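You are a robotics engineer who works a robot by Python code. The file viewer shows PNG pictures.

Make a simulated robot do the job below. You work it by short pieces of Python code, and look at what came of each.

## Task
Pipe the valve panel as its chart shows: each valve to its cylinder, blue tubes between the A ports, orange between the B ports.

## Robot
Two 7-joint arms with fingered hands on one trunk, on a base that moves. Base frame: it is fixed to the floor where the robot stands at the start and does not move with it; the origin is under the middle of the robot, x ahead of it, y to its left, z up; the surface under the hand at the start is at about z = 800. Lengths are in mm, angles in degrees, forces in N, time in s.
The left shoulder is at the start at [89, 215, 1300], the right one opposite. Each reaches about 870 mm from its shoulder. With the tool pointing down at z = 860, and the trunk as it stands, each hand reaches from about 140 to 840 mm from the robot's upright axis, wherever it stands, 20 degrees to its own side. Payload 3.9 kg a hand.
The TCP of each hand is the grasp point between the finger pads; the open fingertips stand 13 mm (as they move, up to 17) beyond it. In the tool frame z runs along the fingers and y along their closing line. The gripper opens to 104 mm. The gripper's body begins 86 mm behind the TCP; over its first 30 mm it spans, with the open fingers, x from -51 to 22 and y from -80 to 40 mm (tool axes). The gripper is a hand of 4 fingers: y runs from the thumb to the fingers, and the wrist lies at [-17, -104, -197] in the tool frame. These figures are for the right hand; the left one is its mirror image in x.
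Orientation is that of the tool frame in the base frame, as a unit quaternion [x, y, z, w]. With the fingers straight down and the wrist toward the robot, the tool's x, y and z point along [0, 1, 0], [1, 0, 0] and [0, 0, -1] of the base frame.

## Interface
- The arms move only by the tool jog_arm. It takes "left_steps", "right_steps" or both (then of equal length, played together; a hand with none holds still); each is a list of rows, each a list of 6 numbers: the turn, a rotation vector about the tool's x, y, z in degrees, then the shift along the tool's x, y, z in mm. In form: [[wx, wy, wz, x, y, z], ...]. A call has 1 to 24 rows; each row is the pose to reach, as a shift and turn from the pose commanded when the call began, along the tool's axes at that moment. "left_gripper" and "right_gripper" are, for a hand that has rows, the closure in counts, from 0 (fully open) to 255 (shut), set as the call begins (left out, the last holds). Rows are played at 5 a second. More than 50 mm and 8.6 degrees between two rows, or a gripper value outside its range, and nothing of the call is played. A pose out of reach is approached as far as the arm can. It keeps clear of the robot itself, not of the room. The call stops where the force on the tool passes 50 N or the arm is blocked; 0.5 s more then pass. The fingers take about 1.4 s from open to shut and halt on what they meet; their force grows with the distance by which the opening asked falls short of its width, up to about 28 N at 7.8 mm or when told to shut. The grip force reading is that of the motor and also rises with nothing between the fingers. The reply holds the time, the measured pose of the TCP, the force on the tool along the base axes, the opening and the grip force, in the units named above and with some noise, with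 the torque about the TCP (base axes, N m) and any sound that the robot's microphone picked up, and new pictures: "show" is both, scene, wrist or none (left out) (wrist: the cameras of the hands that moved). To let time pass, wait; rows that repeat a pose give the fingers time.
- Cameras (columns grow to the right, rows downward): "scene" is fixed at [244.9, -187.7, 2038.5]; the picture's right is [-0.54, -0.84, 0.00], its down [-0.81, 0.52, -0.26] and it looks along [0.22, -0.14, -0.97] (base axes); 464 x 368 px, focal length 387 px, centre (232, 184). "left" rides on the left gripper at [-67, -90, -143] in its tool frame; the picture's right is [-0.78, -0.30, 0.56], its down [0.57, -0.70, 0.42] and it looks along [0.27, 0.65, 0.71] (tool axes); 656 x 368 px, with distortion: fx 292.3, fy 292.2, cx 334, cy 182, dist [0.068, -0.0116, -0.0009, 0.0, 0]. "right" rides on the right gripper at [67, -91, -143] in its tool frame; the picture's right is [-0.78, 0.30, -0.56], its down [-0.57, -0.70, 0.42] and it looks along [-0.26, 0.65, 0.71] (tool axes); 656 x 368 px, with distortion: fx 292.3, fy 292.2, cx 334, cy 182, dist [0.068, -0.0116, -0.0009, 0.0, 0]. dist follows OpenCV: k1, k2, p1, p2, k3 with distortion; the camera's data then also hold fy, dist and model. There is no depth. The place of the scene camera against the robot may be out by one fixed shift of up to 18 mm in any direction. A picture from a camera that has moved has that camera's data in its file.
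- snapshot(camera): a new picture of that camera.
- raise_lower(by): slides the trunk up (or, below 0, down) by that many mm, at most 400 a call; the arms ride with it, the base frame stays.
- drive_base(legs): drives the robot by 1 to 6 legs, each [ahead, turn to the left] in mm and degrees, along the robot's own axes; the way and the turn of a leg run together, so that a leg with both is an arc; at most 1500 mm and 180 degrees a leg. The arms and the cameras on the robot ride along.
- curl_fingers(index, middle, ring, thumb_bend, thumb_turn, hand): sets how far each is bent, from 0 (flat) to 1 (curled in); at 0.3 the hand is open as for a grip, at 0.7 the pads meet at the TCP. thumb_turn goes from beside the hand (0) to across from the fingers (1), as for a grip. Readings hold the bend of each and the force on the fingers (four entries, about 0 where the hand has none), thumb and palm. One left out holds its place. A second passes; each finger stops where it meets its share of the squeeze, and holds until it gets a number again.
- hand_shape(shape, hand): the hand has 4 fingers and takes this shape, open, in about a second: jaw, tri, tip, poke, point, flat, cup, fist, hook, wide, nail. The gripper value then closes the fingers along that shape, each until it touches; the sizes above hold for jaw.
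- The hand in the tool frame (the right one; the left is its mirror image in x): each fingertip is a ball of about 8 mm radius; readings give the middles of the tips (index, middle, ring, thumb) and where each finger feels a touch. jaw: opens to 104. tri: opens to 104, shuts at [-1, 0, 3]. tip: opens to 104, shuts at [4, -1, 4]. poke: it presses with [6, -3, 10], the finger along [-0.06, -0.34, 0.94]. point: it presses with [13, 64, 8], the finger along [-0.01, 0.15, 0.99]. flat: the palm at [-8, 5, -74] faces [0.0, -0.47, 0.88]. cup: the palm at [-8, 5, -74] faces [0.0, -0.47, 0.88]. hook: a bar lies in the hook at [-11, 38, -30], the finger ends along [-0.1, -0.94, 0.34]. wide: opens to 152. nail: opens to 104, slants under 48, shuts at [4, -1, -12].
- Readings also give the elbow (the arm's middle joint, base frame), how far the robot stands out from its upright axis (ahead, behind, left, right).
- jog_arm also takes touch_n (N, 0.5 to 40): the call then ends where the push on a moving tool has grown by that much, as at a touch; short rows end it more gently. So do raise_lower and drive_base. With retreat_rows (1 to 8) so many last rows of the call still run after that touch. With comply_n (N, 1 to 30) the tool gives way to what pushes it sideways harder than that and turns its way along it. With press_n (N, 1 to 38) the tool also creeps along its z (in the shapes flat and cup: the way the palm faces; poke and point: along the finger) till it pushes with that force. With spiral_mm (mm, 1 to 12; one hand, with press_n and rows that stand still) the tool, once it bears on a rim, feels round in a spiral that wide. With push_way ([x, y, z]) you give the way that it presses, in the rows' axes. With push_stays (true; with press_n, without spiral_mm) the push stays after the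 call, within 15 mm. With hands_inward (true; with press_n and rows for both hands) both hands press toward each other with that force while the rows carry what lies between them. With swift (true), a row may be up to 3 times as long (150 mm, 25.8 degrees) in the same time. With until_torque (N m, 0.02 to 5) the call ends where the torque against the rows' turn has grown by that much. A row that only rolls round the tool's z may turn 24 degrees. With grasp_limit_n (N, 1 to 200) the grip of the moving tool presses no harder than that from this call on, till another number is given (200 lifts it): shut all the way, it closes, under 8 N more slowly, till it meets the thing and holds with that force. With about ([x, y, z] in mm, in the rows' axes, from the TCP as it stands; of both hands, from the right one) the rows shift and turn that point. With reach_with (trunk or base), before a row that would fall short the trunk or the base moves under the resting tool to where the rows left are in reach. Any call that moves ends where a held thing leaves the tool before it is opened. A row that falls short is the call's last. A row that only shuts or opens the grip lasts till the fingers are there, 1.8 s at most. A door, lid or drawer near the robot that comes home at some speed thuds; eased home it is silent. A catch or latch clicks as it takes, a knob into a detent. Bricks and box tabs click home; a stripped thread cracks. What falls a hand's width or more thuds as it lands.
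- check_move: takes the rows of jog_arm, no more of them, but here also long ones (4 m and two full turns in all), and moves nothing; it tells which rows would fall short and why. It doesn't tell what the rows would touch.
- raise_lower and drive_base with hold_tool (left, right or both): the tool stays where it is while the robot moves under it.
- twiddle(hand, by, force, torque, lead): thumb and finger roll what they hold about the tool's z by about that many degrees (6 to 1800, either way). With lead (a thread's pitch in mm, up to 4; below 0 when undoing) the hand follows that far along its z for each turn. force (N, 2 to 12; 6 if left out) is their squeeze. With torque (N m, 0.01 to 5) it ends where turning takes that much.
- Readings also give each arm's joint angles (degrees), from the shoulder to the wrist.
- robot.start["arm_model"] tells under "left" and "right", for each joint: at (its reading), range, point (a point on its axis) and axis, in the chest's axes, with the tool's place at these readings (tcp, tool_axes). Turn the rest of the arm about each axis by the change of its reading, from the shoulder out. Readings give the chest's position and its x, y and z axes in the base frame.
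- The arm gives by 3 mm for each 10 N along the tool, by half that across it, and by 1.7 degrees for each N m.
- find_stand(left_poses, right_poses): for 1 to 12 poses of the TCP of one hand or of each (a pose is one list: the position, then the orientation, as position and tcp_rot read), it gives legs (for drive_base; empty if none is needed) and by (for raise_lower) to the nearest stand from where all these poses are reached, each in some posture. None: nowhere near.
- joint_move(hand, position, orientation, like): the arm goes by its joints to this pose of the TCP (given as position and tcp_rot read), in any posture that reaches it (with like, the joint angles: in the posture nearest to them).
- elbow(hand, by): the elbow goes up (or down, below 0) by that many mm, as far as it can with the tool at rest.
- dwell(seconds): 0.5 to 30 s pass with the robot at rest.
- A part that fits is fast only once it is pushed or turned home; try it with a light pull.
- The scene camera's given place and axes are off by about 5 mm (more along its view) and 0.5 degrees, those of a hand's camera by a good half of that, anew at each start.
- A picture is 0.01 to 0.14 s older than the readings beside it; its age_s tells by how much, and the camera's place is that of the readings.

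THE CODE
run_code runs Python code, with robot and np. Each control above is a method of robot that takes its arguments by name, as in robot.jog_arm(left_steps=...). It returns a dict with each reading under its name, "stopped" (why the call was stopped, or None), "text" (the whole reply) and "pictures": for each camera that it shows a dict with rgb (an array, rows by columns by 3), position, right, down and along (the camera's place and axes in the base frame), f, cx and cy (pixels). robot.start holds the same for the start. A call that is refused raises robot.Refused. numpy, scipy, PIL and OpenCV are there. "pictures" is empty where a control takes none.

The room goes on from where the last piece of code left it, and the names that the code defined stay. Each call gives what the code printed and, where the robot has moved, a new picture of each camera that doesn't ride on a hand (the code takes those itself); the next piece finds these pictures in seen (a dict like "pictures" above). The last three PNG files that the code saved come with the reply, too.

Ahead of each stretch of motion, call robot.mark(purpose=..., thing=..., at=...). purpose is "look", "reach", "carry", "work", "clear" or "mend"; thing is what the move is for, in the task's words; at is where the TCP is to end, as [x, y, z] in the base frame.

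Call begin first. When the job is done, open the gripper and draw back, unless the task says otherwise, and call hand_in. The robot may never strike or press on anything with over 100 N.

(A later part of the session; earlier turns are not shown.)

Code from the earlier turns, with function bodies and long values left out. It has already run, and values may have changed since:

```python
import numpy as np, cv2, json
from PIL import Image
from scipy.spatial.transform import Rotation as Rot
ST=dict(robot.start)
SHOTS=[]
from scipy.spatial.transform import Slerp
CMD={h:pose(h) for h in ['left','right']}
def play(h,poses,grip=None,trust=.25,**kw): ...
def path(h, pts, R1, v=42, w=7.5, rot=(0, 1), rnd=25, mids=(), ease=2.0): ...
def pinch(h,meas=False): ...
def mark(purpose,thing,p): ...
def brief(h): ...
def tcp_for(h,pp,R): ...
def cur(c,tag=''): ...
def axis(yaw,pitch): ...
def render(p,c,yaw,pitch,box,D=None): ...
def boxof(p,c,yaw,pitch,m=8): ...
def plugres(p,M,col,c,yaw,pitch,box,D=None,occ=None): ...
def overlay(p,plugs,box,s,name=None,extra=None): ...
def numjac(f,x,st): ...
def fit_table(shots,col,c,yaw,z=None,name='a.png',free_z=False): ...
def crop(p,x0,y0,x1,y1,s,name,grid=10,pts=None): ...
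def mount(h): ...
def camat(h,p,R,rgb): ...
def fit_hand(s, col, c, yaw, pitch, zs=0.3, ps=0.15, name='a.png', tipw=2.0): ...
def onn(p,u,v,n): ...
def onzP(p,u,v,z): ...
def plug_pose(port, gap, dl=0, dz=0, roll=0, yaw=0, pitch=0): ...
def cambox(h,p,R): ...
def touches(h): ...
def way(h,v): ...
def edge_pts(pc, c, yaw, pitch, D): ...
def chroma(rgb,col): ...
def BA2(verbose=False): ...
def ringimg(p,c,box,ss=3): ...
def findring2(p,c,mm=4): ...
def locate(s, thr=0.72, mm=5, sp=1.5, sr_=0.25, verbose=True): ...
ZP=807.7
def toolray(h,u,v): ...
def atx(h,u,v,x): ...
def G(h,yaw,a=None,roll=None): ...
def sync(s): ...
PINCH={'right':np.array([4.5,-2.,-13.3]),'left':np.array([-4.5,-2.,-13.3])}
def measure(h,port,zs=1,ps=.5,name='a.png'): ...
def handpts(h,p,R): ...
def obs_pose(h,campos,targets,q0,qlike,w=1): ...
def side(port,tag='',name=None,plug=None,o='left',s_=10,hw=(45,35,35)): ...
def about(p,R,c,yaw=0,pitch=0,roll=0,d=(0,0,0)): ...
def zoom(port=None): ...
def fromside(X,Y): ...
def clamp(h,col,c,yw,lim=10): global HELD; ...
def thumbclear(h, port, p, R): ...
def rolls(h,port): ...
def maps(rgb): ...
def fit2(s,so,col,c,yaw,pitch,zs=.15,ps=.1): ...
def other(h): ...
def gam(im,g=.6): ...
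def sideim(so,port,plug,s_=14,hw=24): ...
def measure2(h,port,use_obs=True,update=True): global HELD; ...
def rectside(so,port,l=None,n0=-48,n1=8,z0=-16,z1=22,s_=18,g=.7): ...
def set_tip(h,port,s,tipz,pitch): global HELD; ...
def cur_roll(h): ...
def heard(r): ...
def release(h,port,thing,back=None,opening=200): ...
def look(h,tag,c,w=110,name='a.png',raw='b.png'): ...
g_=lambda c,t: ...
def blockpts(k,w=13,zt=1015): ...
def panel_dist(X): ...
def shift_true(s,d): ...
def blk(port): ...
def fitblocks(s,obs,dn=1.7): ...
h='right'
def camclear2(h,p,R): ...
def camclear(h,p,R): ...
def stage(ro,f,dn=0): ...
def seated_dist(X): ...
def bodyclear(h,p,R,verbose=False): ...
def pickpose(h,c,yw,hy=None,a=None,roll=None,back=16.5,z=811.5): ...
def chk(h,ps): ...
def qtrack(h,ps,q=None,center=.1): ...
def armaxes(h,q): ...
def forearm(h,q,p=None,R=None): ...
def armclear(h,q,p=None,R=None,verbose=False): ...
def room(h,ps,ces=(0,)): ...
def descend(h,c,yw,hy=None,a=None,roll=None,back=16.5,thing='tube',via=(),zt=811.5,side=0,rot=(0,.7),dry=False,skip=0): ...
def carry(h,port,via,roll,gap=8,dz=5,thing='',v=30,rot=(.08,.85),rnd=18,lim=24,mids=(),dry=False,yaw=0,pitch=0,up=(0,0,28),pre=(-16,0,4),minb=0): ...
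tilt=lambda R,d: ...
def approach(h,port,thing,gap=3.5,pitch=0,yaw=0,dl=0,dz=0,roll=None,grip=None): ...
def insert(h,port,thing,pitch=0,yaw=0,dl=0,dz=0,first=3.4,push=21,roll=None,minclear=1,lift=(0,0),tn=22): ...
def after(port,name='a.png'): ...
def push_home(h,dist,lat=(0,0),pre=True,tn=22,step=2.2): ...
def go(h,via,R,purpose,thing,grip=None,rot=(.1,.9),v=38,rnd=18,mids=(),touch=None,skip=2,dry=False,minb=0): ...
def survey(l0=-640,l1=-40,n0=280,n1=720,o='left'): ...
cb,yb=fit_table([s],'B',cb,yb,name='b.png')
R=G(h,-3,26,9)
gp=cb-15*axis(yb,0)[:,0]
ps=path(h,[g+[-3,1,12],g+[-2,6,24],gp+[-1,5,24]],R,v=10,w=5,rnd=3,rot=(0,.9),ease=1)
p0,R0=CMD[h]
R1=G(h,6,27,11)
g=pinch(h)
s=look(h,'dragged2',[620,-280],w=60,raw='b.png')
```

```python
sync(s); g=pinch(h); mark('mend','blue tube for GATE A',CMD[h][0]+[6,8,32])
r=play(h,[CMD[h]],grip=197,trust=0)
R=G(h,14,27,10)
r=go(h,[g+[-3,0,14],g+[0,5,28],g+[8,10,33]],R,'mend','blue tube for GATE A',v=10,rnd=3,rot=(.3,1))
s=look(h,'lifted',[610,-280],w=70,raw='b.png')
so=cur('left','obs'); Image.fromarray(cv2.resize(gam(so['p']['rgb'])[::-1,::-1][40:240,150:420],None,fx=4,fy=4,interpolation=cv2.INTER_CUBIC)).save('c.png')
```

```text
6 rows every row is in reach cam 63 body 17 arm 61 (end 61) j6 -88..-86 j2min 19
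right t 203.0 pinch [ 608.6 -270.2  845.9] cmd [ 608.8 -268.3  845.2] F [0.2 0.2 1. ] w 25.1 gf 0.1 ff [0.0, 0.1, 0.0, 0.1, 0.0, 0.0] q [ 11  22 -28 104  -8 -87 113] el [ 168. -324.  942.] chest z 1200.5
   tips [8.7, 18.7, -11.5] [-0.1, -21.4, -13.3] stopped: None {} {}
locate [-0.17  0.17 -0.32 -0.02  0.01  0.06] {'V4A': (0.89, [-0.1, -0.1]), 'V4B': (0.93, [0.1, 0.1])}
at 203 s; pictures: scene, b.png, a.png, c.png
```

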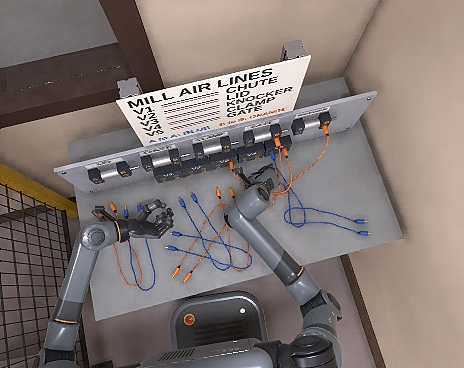

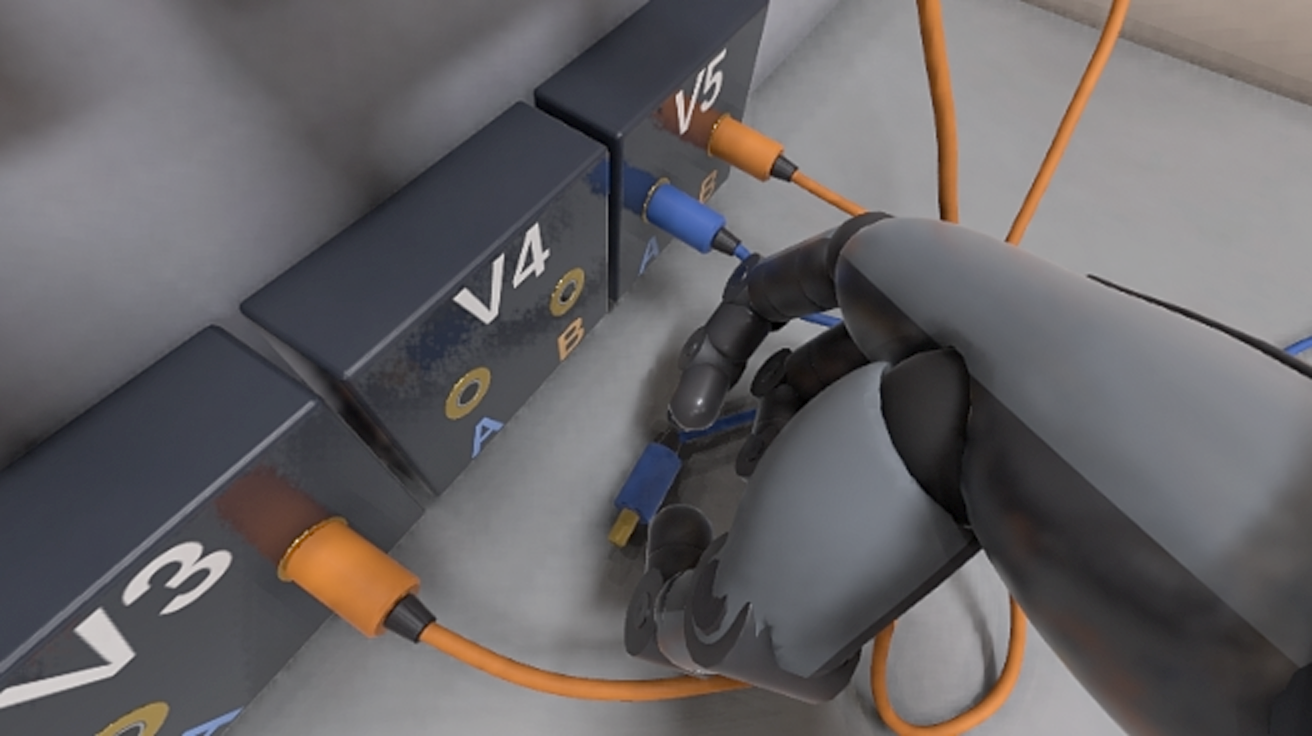

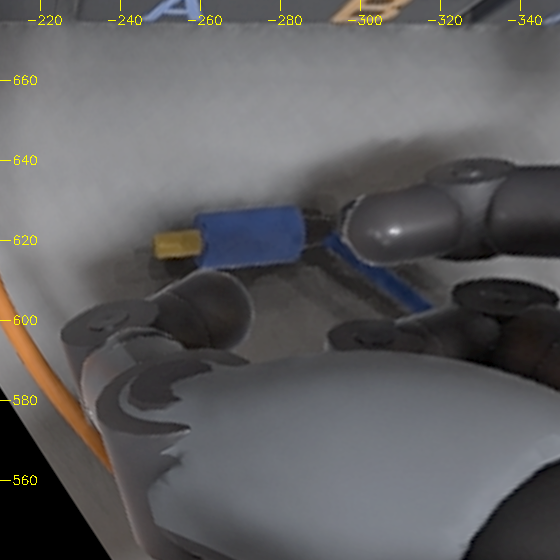

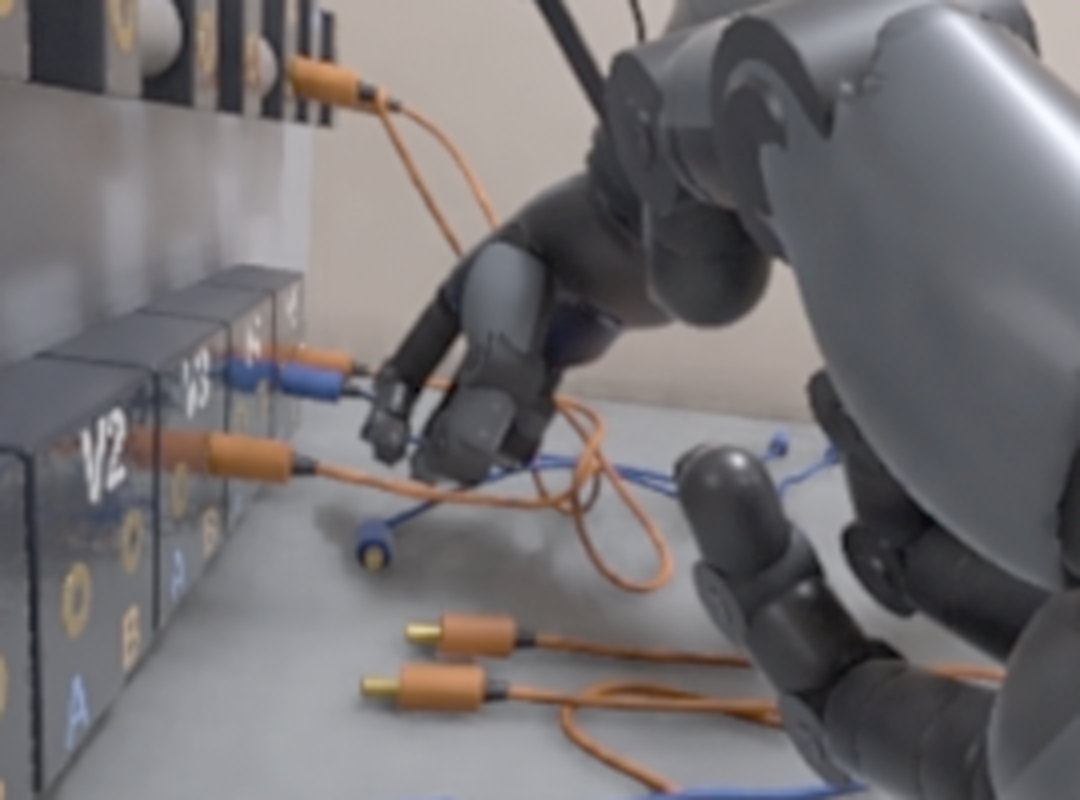

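```python
sync(s); cb,yb=fit_table([s],'B',[620,-260.5],94); print(cb,yb)
for hy in(40,50,60,70,80):
    for ro in(6,12):
        p_,R_=pickpose(h,cb,yb,hy=hy,a=27,roll=ro,back=14.5); print(hy,ro,end=' '); bodyclear(h,p_,R_,True)
        print('      +20:',round(bodyclear(h,p_+[0,0,20],R_)),'+34:',round(bodyclear(h,p_+[0,0,34],R_)),chk(h,[(p_+[0,0,20],R_),(p_,R_)])[:40])
```

```text
[ 619.19 -259.23  807.7 ] 95.90341095231368
40 6 plugs iMCP 4 | panel iPIP 10 | bench rPIP 1 | cam-plugs 116 cam-panel 84 wrist [ 487. -274.  975.]
      +20: 4 +34: 10 every row is in reach
40 12 plugs iMCP -3 | panel iPIP 9 | bench rPIP -2 | cam-plugs 105 cam-panel 75 wrist [ 499. -288.  983.]
      +20: 0 +34: 6 every row is in reach
50 6 plugs iMCP 2 | panel iPIP 4 | bench rPIP 1 | cam-plugs 118 cam-panel 95 wrist [ 489. -297.  975.]
      +20: -1 +34: 4 every row is in reach
50 12 plugs iMCP -4 | panel iPIP 3 | bench rPIP -2 | cam-plugs 101 cam-panel 81 wrist [ 503. -309.  983.]
      +20: -4 +34: 3 every row is in reach
60 6 plugs palm1 -2 | panel iPIP -1 | bench rPIP 1 | cam-plugs 113 cam-panel 99 wrist [ 495. -320.  975.]
      +20: -3 +34: -2 every row is in reach
60 12 plugs palm1 -8 | panel iP -3 | bench rPIP -2 | cam-plugs 97 cam-panel 87 wrist [ 511. -329.  983.]
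      +20: -5 +34: -5 every row is in reach
70 6 plugs palm1 -10 | panel iP -6 | bench rPIP 1 | cam-plugs 107 cam-panel 99 wrist [ 505. -341.  975.]
      +20: -9 +34: -7 every row is in reach
70 12 plugs palm1 -16 | panel iP -9 | bench rPIP -2 | cam-plugs 91 cam-panel 92 wrist [ 522. -347.  983.]
      +20: -9 +34: -11 every row is in reach
80 6 plugs palm1 -15 | panel iP -10 | bench rPIP 1 | cam-plugs 100 cam-panel 99 wrist [ 519. -360.  975.]
      +20: -11 +34: -10 every row is in reach
80 12 plugs palm1 -19 | panel iP -13 | bench rPIP -2 | cam-plugs 85 cam-panel 93 wrist [ 536. -363.  983.]
      +20: -13 +34: -13 every row is in reach
at 203 s; pictures: scene, a.png
```

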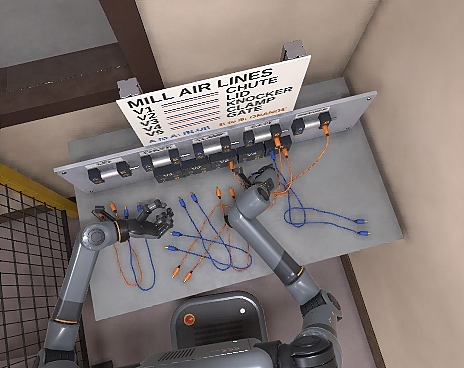

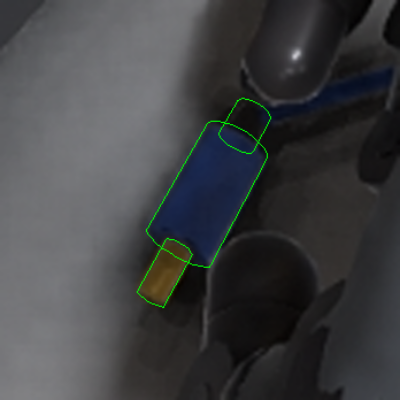

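```python
R=G(h,43,27,6); gp=cb-13*axis(yb,0)[:,0]+[-2,0,0]; gp[2]=812.5; g=pinch(h)
ps=path(h,[gp+[-2,2,34],gp+[0,0,20],gp+[0,0,2]],R,v=9,w=6,rnd=3,rot=(0,.3),ease=1)
print(chk(h,ps),[round(bodyclear(h,*x)) for x in ps],room(h,ps).min())
mark('mend','blue tube for GATE A',tcp_for(h,gp,R)); r=play(h,ps,grip=176,trust=0); brief(h)
s=look(h,'around',[620,-275],w=50,raw='b.png')
```

```text
every row is in reach [15, 12, 12, 11, 12, 11, 6, 5, 5, 6] 61.0
right t 205.4 pinch [ 617.3 -273.2  816.4] cmd [ 618.5 -272.2  814.5] F [-0.1  0.2  1.1] w 32.6 gf 0.1 ff [0.0, 0.0, 0.1, 0.0, 0.0, 0.1] q [  8  33 -28 103   6 -63  90] el [ 153. -370.  960.] chest z 1201.0
   tips [9.5, 23.4, -12.5] [0.3, -25.3, -13.5] stopped: None {} {}
locate [ 0.01  0.43  0.05 -0.04 -0.    0.04] {'V4A': (0.96, [0.0, -0.1]), 'V4B': (0.96, [0.0, 0.1])}
at 205 s; pictures: scene, b.png, a.png
```

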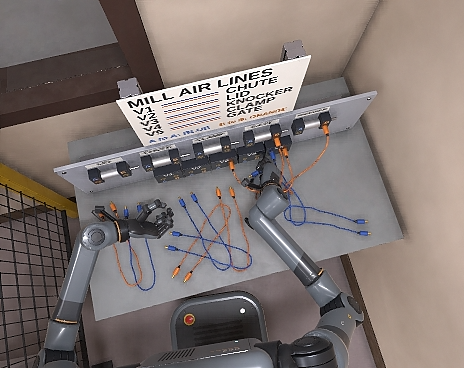

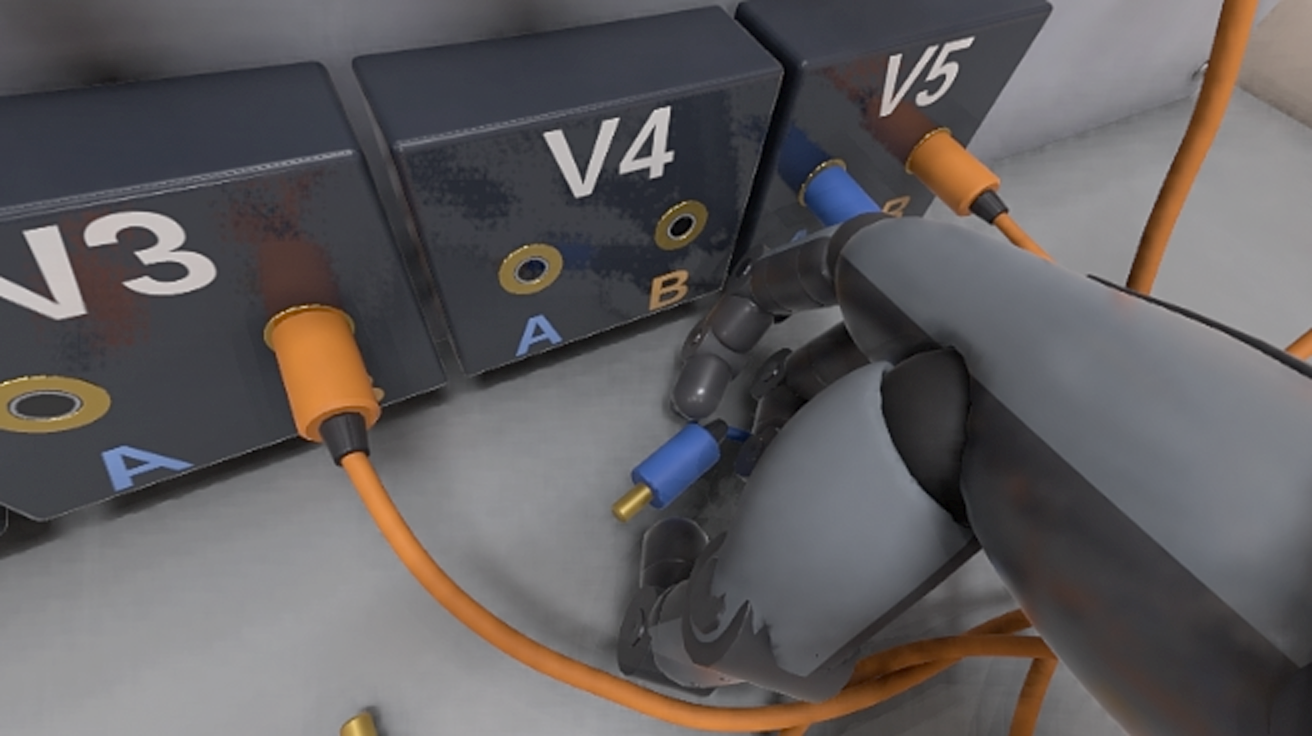

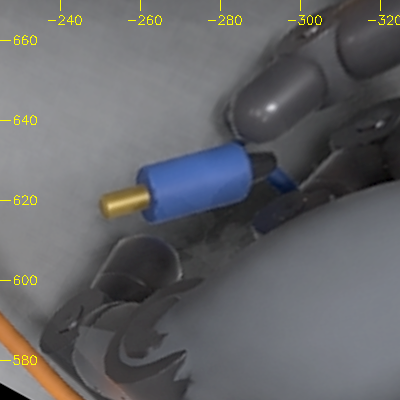

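```python
sync(s); g=pinch(h); R=G(h,72,27,7); gp=np.array([606.5,-275.5,813.5])
ps=path(h,[gp],R,v=4,w=6,rnd=0,rot=(.05,1),ease=1)
print(chk(h,ps),[round(bodyclear(h,*x)) for x in ps],room(h,ps).min()); bodyclear(h,*ps[-1],True)
if 'every row' in chk(h,ps) and min(bodyclear(h,*x) for x in ps)>0:
    mark('mend','blue tube for GATE A',tcp_for(h,gp,R)); r=play(h,ps,trust=0); brief(h)
    s=look(h,'around2',[612,-275],w=50,raw='b.png')
```

```text
every row is in reach [7, 6, 6, 5, 4, 1, 0] 61.0
plugs palm1 -0 | panel iP 7 | bench rPIP 2 | cam-plugs 113 cam-panel 99 wrist [ 496. -348.  979.]
at 205 s; pictures: scene
```

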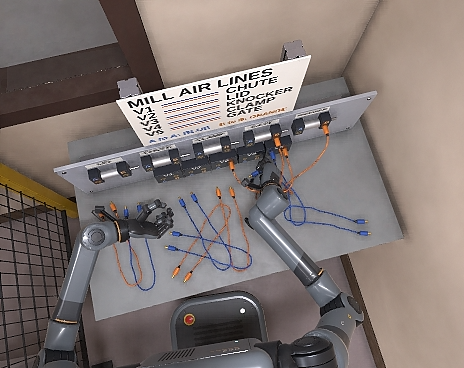

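```python
R=G(h,70,27,5.5); gp=np.array([603.5,-275,813.5])
ps=path(h,[gp],R,v=4,w=6,rnd=0,rot=(.05,1),ease=1)
print(chk(h,ps),[round(bodyclear(h,*x)) for x in ps],room(h,ps).min()); bodyclear(h,*ps[-1],True)
if 'every row' in chk(h,ps) and min(bodyclear(h,*x) for x in ps)>0:
    mark('mend','blue tube for GATE A',tcp_for(h,gp,R)); r=play(h,ps,trust=0); brief(h)
    s=look(h,'around2',[612,-275],w=50,raw='b.png')
```

```text
every row is in reach [7, 7, 6, 6, 6, 6] 61.0
plugs palm1 6 | panel iPIP 12 | bench rPIP 3 | cam-plugs 121 cam-panel 99 wrist [ 487. -342.  976.]
right t 207.0 pinch [ 603.4 -277.2  815.5] cmd [ 603.5 -275.   813.5] F [1.4 0.6 0.5] w 33.0 gf 0.1 ff [0.2, 0.1, 0.1, 0.1, 0.1, 0.0] q [ 10  47 -30 105  34 -49  62] el [ 149. -429. 1001.] chest z 1200.9
   tips [9.5, 23.4, -12.5] [1.9, -25.3, -12.7] stopped: None {} {}
locate [-0.19  0.81  0.19 -0.08 -0.01  0.09] {'V3A': (0.97, [0.0, -0.1]), 'V4A': (0.96, [-0.0, 0.1]), 'V4B': (0.97, [0.0, 0.0])}
at 207 s; pictures: scene, b.png, a.png
```

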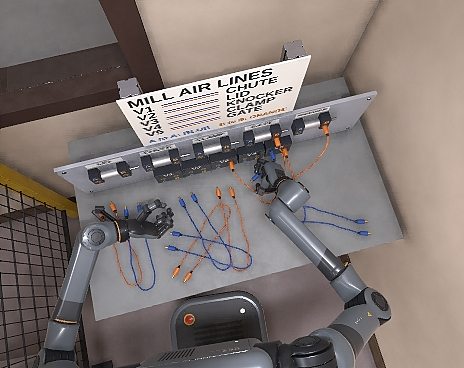

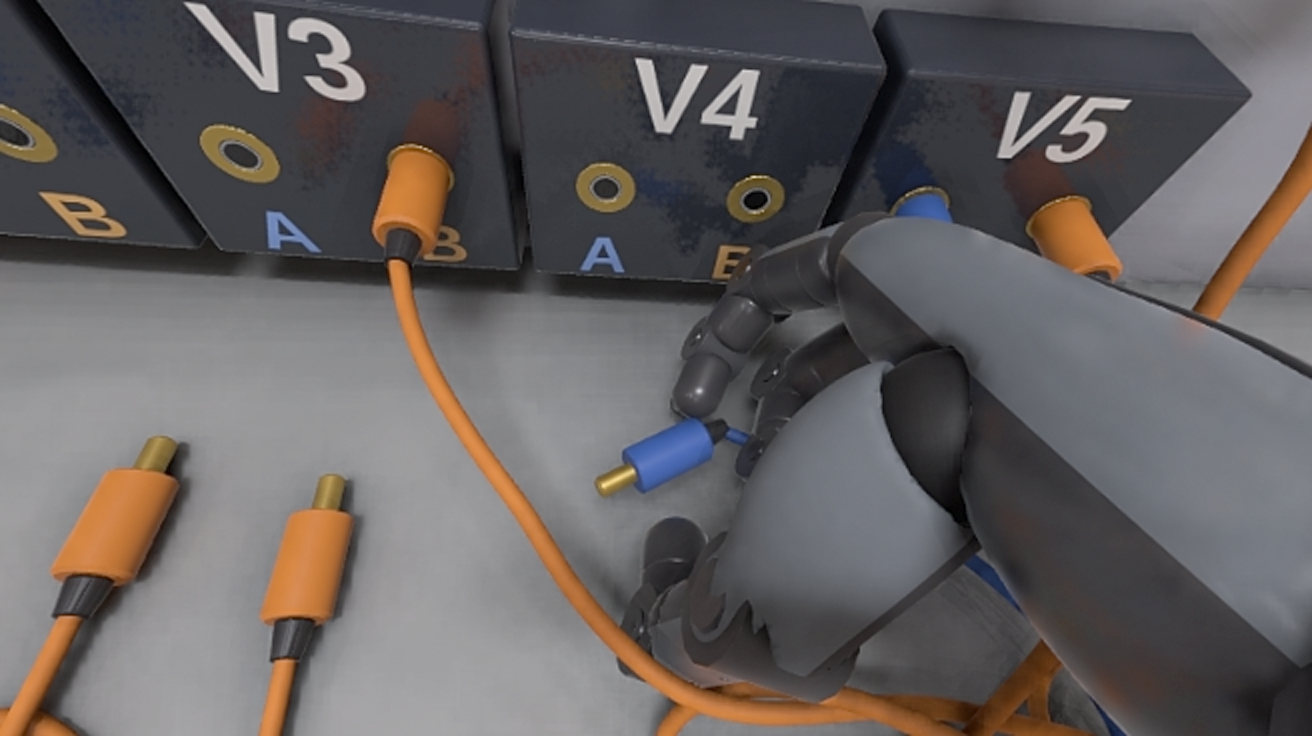

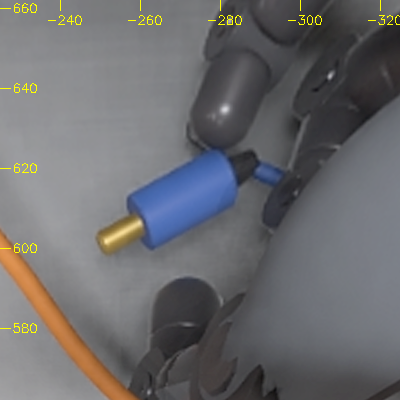

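```python
sync(s); r=play(h,[(CMD[h][0]+[0,1.5,-1.5],CMD[h][1])],trust=0)
s=clamp(h,'B',None,None,lim=7)
Image.fromarray(gam(cv2.resize(s['p']['rgb'],None,fx=2,fy=2,interpolation=cv2.INTER_CUBIC),.75)).save('b.png')
```

```text
right t 209.4 pinch [ 603.8 -275.   813.3] cmd [ 603.8 -275.   813.3] F [-0.4 -1.1  2.7] w 19.8 gf 7.1 ff [6.5, 0.0, 0.1, 0.1, 6.8, 0.0] q [ 10  47 -30 104  33 -49  62] el [ 147. -429. 1001.] chest z 1200.9
   tips [9.1, 16.6, -12.2] [0.5, -20.4, -13.4] stopped: None {} {'right_touch': [[4.1, 10.3, -7.1], None, None, [3.6, -14.8, -4.3]]}
locate [-0.48  2.18 -1.46 -0.04  0.03  0.05] {'V3A': (0.97, [-0.0, 0.0]), 'V4A': (0.97, [0.0, -0.0]), 'V4B': (0.97, [0.1, -0.0])}
held: pinch z 811.9 c [12.76 -6.45 -3.94] d [0.89 0.13 0.44] pinch in plug axes [-10.87  -6.34   4.18]
at 210 s; pictures: scene, a.png, b.png
```

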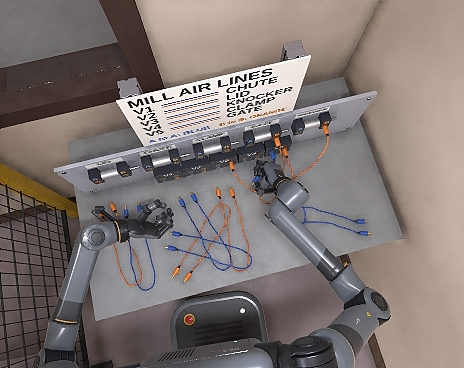

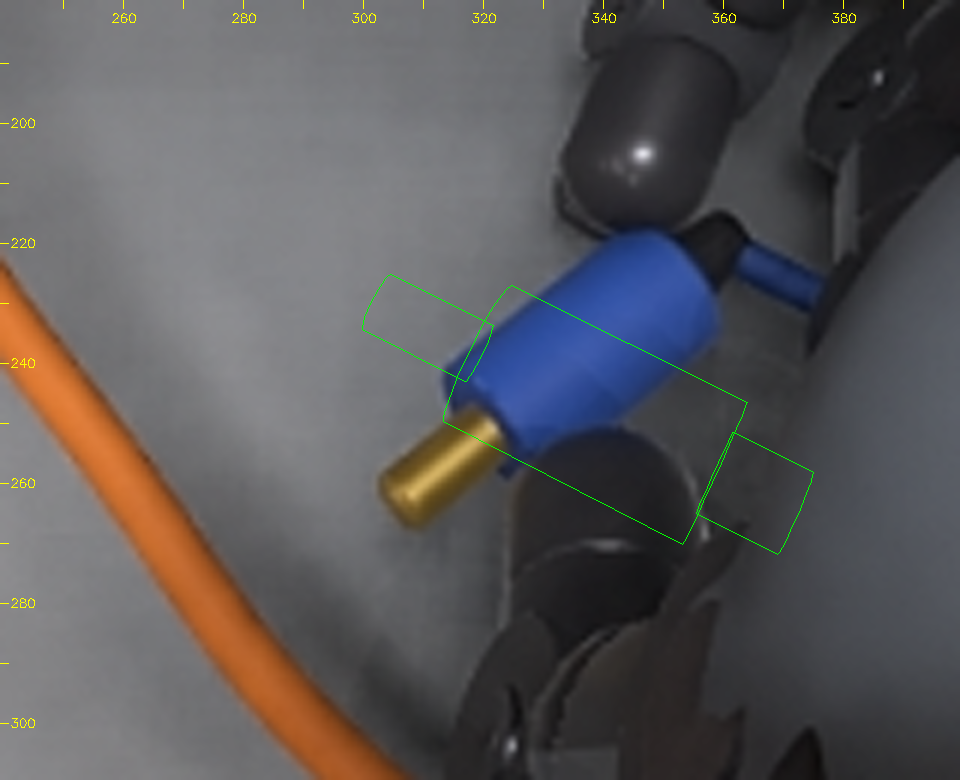

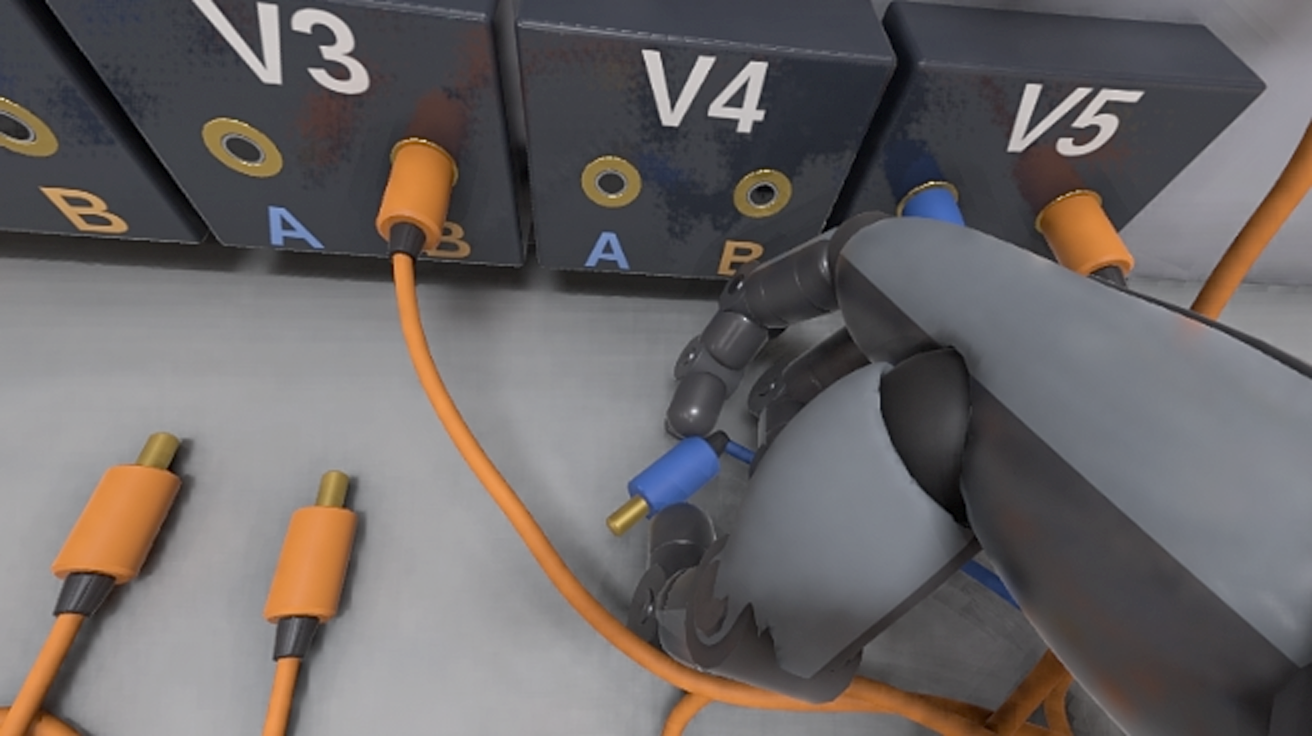

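```python
s['pc']=s['pk']; cb,yb=fit_table([s],'B',[598,-262],126,name='a.png'); print(cb,yb)
R=G(h,yb-22,11,4); gp=cb-14*axis(yb,0)[:,0]; gp[2]=813.5; g=pinch(h); print(g,gp)
ps=path(h,[(g+gp)/2+[0,0,2],gp],R,v=4,w=6,rnd=1,rot=(0,1),ease=1,mids=(G(h,74,14,4),))
print(chk(h,ps),[round(bodyclear(h,*x)) for x in ps],room(h,ps).min()); bodyclear(h,*ps[-1],True)
```

```text
[ 595.29 -261.16  807.7 ] 130.51200653773998
[ 603.29 -272.78  811.87] [ 604.38 -271.81  813.5 ]
every row is in reach [6, 6, 2, 0, -2, -1, -1, 2, 2, 1] 54.383261355398844
plugs rMCP 8 | panel rP 1 | bench thD 9 | cam-plugs 126 cam-panel 99 wrist [ 537. -353.  996.]
at 210 s; pictures: scene, a.png
```

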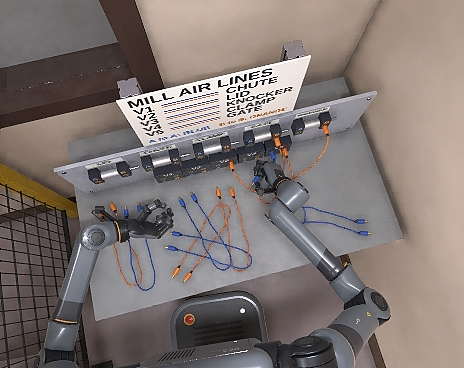

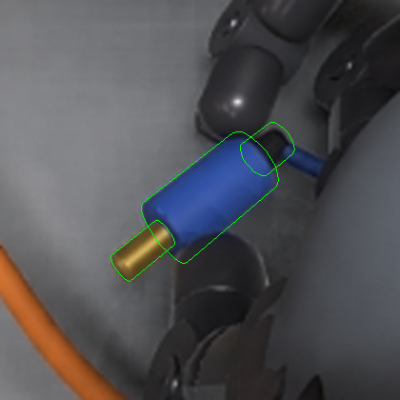

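```python
p0,R0=CMD[h]; cen=cb-13*axis(yb,0)[:,0]; new=np.array([613,-267,ZP]); Q=axis(-64,0)
R1=Q@R0; p1=new+Q@(p0-cen)+[0,0,.8]; g1=p1+R1@PINCH[h]
ps=path(h,[g1],R1,v=6,w=7.5,rnd=0,rot=(0,1),ease=1)
print(chk(h,ps),[round(bodyclear(h,*x)) for x in ps],room(h,ps).min())
mark('mend','blue tube for GATE A',p1); r=play(h,ps,trust=0); brief(h)
s=look(h,'swung',[612,-275],w=50,raw=None); cb,yb=fit_table([s],'B',new+13*axis(66,0)[:,0],66,name='b.png'); print(cb,yb)
sync(s); R=G(h,yb-14,11,4); gp=cb-15*axis(yb,0)[:,0]; gp[2]=813; g=pinch(h); print(g,gp)
ps=path(h,[(g+gp)/2+[0,0,1.5],gp],R,v=4,w=7,rnd=1,rot=(0,1),ease=1,mids=(G(h,14,13,4),))
print(chk(h,ps),[round(bodyclear(h,*x)) for x in ps],[round(camclear(h,*x)) for x in ps],room(h,ps).min()); bodyclear(h,*ps[-1],True)
```

```text
every row is in reach [8, 11, 10, 12, 11, 12, 15, 19, 23, 25] 61.0
STOP/short: stopped in row 10 (right hand): the held thing left the tool; the commanded pose is now the measured one [-3.5 -2.7  0.4]
right t 211.9 pinch [ 607.7 -270.5  813. ] cmd [ 607.7 -270.5  813. ] F [0.3 0.1 1.2] w 11.0 gf 7.0 ff [3.0, 0.0, 0.0, 0.0, 3.8, 0.0] q [  8  20 -28  99 -15 -79 112] el [ 156. -314.  933.] chest z 1202.2
   tips [7.1, 9.9, -13.4] [1.4, -13.5, -14.6] stopped: stopped in row 10 (right hand): the held thing left the tool; the commanded pose is now the measured one {'stopped in row 10 (right hand)': 'the held thing left the tool; the commanded pose is now the measured one'} {'right_touch': [[4.1, 4.5, -6.6], None, None, [3.2, -7.9, -8.7]]}
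locate [ 0.58  0.4  -0.2   0.    0.02  0.01] {'V4A': (0.97, [-0.0, 0.0]), 'V4B': (0.97, [0.0, -0.0])}
[ 624.22 -254.62  807.7 ] 55.706010244277856
[ 608.27 -270.14  812.82] [ 615.77 -267.01  813.  ]
every row is in reach [17, 15, 13, 12, 12, 13, 12, 10] [61, 44, 30, 37, 45, 52, 60, 63] 61.0
plugs mP 13 | panel iPIP 10 | bench thD 9 | cam-plugs 103 cam-panel 63 wrist [ 514. -238.  996.]
at 212 s; pictures: scene, a.png, b.png
```

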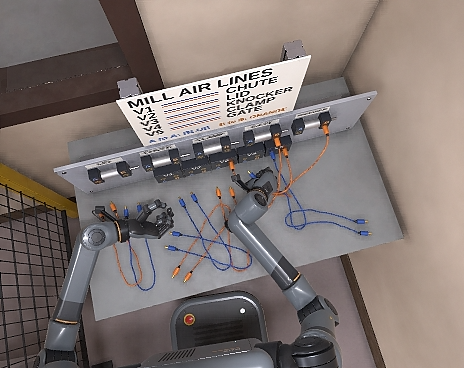

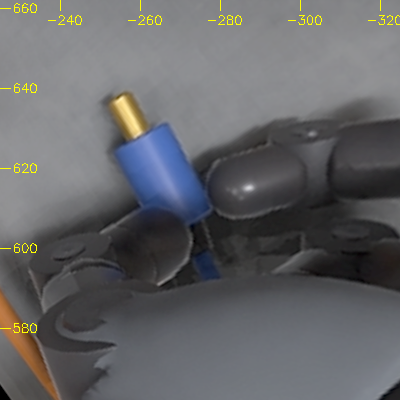

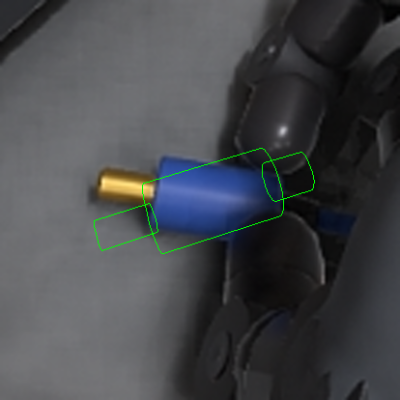

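```python
s=look(h,'aligned',[612,-275],w=50,raw=None,name=None); cb,yb=fit_table([s],'B',[629,-258.5],30,name='b.png',free_z=True); print(cb,yb)
pt,Rt=s['true']; g=pt+Rt@PINCH[h]; print('pinch in plug axes',axis(yb,0).T@(g-cb),'hand yaw',np.degrees(np.arctan2(Rt[1,0],Rt[0,0])))
Image.fromarray(gam(crop(s['p'],270,170,420,300,6,None),.5)).save('a.png')
so=cur('left','obs'); Image.fromarray(cv2.resize(gam(so['p']['rgb'])[::-1,::-1][100:220,170:340],None,fx=6,fy=6,interpolation=cv2.INTER_CUBIC)).save('c.png')
```

```text
locate [ 0.15 -0.08 -0.19  0.    0.01  0.01] {'V4A': (0.96, [-0.0, 0.0]), 'V4B': (0.97, [0.0, -0.0])}
[ 628.02 -259.84  806.01] 28.801965492743342
pinch in plug axes [-22.17   0.34   6.62] hand yaw 13.714502647385105
at 212 s; pictures: b.png, a.png, c.png
```

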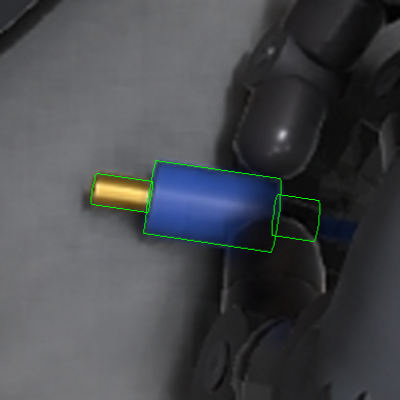

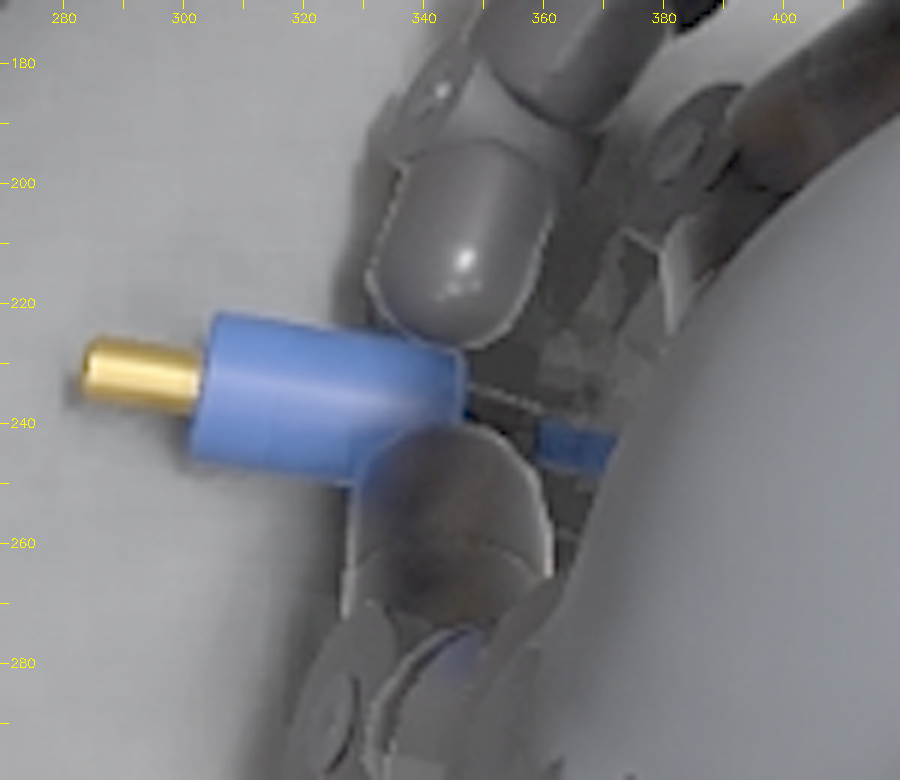

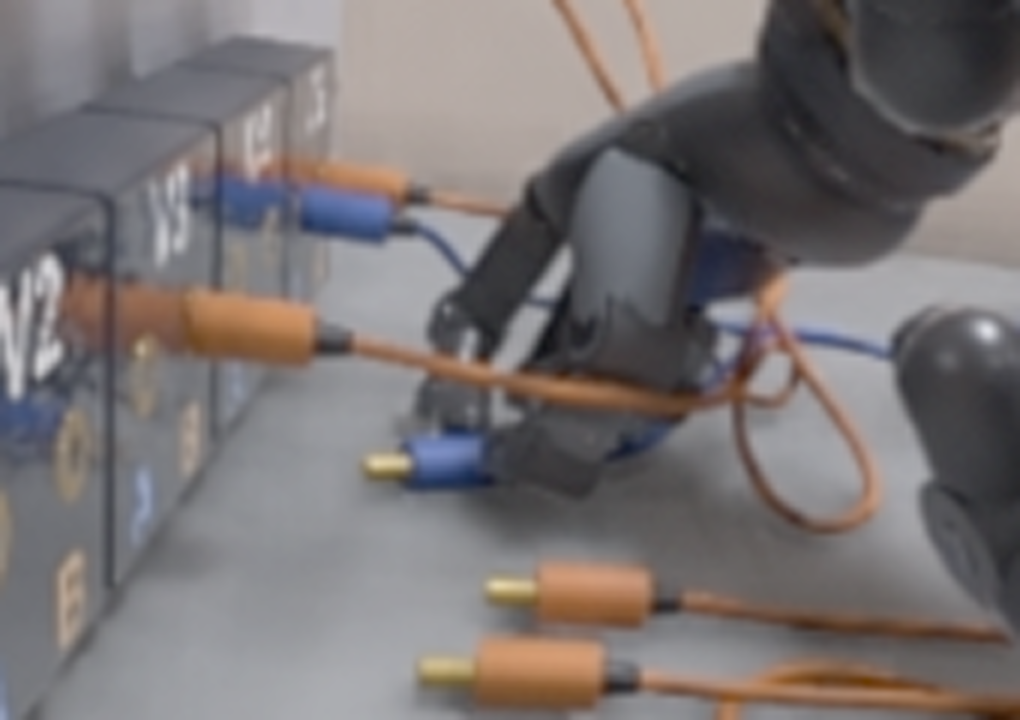

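```python
sync(s); g=pinch(h); A=axis(yb,0); R=G(h,yb-14,26,8)
r=play(h,[CMD[h]],grip=208,trust=0)
gp=np.r_[cb[:2],812.5]-14*A[:,0]-1.5*A[:,1]
ps=[(tcp_for(h,g+(gp-g)*f+[0,0,z],R),R) for f,z in((.1,3),(.55,4),(1,3),(1,0))]
r=play(h,ps,trust=0); brief(h)
s=look(h,'stepped',[612,-275],w=50,raw=None,name=None); cb,yb=fit_table([s],'B',cb+3*A[:,0],yb,name='b.png'); print(cb,yb)
pt,Rt=s['true']; g=pt+Rt@PINCH[h]; print('pinch in plug axes',axis(yb,0).T@(g-cb),'hand yaw',np.degrees(np.arctan2(Rt[1,0],Rt[0,0])))
Image.fromarray(gam(crop(s['p'],270,170,420,300,6,None),.5)).save('a.png')
```

```text
right t 214.2 pinch [ 617.  -268.   813.7] cmd [ 616.5 -267.9  812.5] F [ 0.2 -0.   0.5] w 19.7 gf 0.1 ff [0.0, 0.0, 0.1, 0.0, 0.0, 0.0] q [ 10  18 -28  97 -13 -82 112] el [ 172. -311.  933.] chest z 1202.4
   tips [9.0, 16.5, -12.4] [2.2, -19.8, -13.3] stopped: None {} {}
locate [-0.21  0.91 -0.6  -0.1   0.01  0.15] {'V4A': (0.97, [-0.2, -0.3]), 'V4B': (0.97, [0.2, 0.2])}
[ 629.39 -251.92  807.7 ] 41.61768301139457
pinch in plug axes [-19.81  -2.53   4.2 ] hand yaw 11.114142024094821
at 214 s; pictures: scene, b.png, a.png
```

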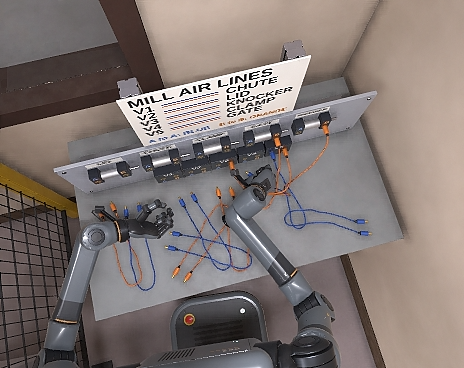

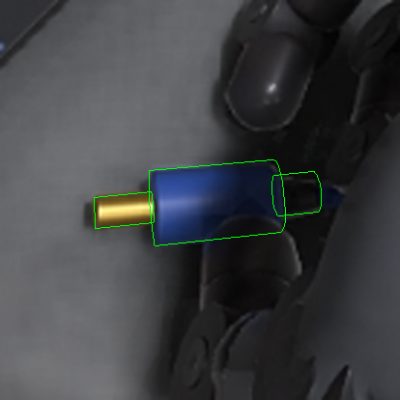

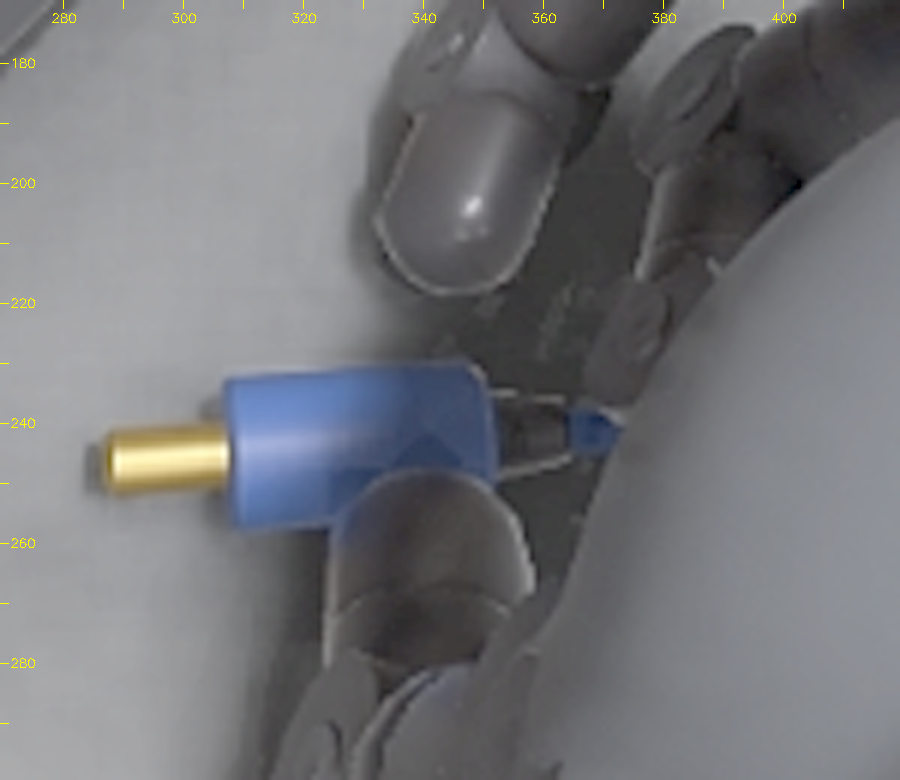

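```python
sync(s); g=pinch(h); A=axis(yb,0); R=G(h,22,26,9)
gp=np.r_[cb[:2],811.5]-13.5*A[:,0]-0.8*A[:,1]; sl=Slerp([0,1],Rot.from_matrix([CMD[h][1],R]))
ps=[(tcp_for(h,g+(gp-g)*f+[0,0,z],sl(f).as_matrix()),sl(f).as_matrix()) for f,z in((.45,1.5),(1,1),(1,0))]
r=play(h,ps,trust=0)
s=clamp(h,'B',None,None,lim=10)
```

```text
right t 216.7 pinch [ 620.1 -262.8  811.6] cmd [ 620.1 -262.8  811.6] F [-0.4  0.1  5.1] w 7.1 gf 10.3 ff [7.8, 0.1, 0.0, 0.0, 8.3, 0.1] q [ 10  21 -28  98  -8 -77 107] el [ 169. -321.  936.] chest z 1202.5
   tips [8.0, 8.0, -12.1] [-0.1, -15.2, -12.9] stopped: None {} {'right_touch': [[5.5, 2.3, -8.0], None, None, [1.9, -9.2, -7.5]]}
locate [ 0.42  1.78 -0.69 -0.06  0.03  0.05] {'V4A': (0.97, [0.0, -0.1]), 'V4B': (0.97, [0.0, 0.0])}
held: pinch z 810.9 c [18.69 -9.21 -1.53] d [ 0.82 -0.34  0.46] pinch in plug axes [-19.51  -1.23   3.18]
at 217 s; pictures: scene, a.png
```

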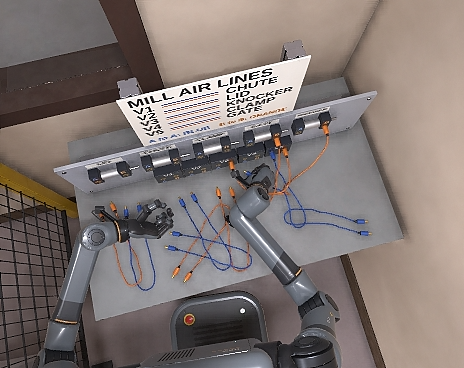

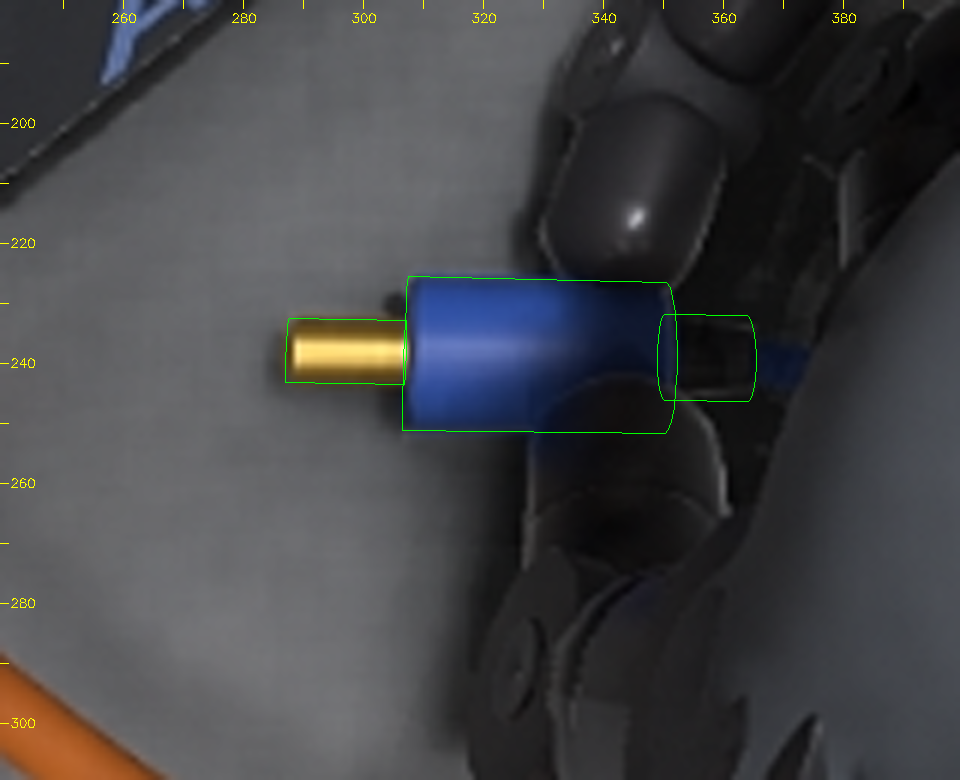

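```python
rolls(h,'GATEA')
r=carry(h,'GATEA',[[622,-268,880],[606,-262,950]],roll=8,gap=22,dz=4,thing='blue tube to GATE A',rot=(.02,.7),up=(3,-3,26),pre=(-6,0,-8),v=26)
def meas(port,n0=-60,z0=-16,z1=26,s_=15,update=True):
    s,c,y,pi=measure2(h,port,update=update); so=SHOTS[-1]; Image.fromarray(rectside(so,port,n0=n0,n1=8,z0=z0,z1=z1,s_=s_)).save('b.png'); return s,so
if r: s,so=meas('GATEA')
```

```text
-20 cam 18 knuckles 41.3 | -15 cam 18 knuckles 37.5 | -10 cam 18 knuckles 33.8 | -5 cam 18 knuckles 30.4 | 0 cam 18 knuckles 27.2 | 5 cam 18 knuckles 24.5 | 10 cam 18 knuckles 22.2 | 15 cam 18 knuckles 20.4 | 20 cam 18 knuckles 19.4 | 25 cam 18 knuckles 19.3 | 30 cam 18 knuckles 20.0 | 35 cam 18 knuckles 21.5 | 
12 rows every row is in reach cam 43 arm 61 body 12
right t 219.7 pinch [ 614.3 -261.7  983.6] cmd [ 614.  -261.8  984.2] F [-0.3  0.3 -0.5] w 3.0 gf 11.2 ff [12.7, 0.1, 0.1, 0.1, 11.5, 0.0] q [  30  -10   -5   96  -37 -115  113] el [ 268. -173.  965.] chest z 1202.1
   tips [7.5, 8.1, -11.3] [-1.9, -12.8, -12.9] stopped: None {} {'right_touch': [[4.0, 2.4, -7.4], None, None, [1.8, -7.8, -8.6]]}
locate [-0.71  0.37 -2.63  0.19  0.28  0.1 ] {'GATEA': (0.85, [0.1, 0.1]), 'KNOCKERA': (0.89, [0.1, -0.2]), 'V4A': (0.77, [-0.2, 0.0])}
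obs [-0.52 -1.07  0.71  0.1  -0.08 -0.26] 8
slip [-0.91  1.5   3.49] 2.1 1.0 | yaw 2.2 pitch 0.7 tip-port [-23.57   2.28   4.89]
at 220 s; pictures: scene, a.png, b.png
```

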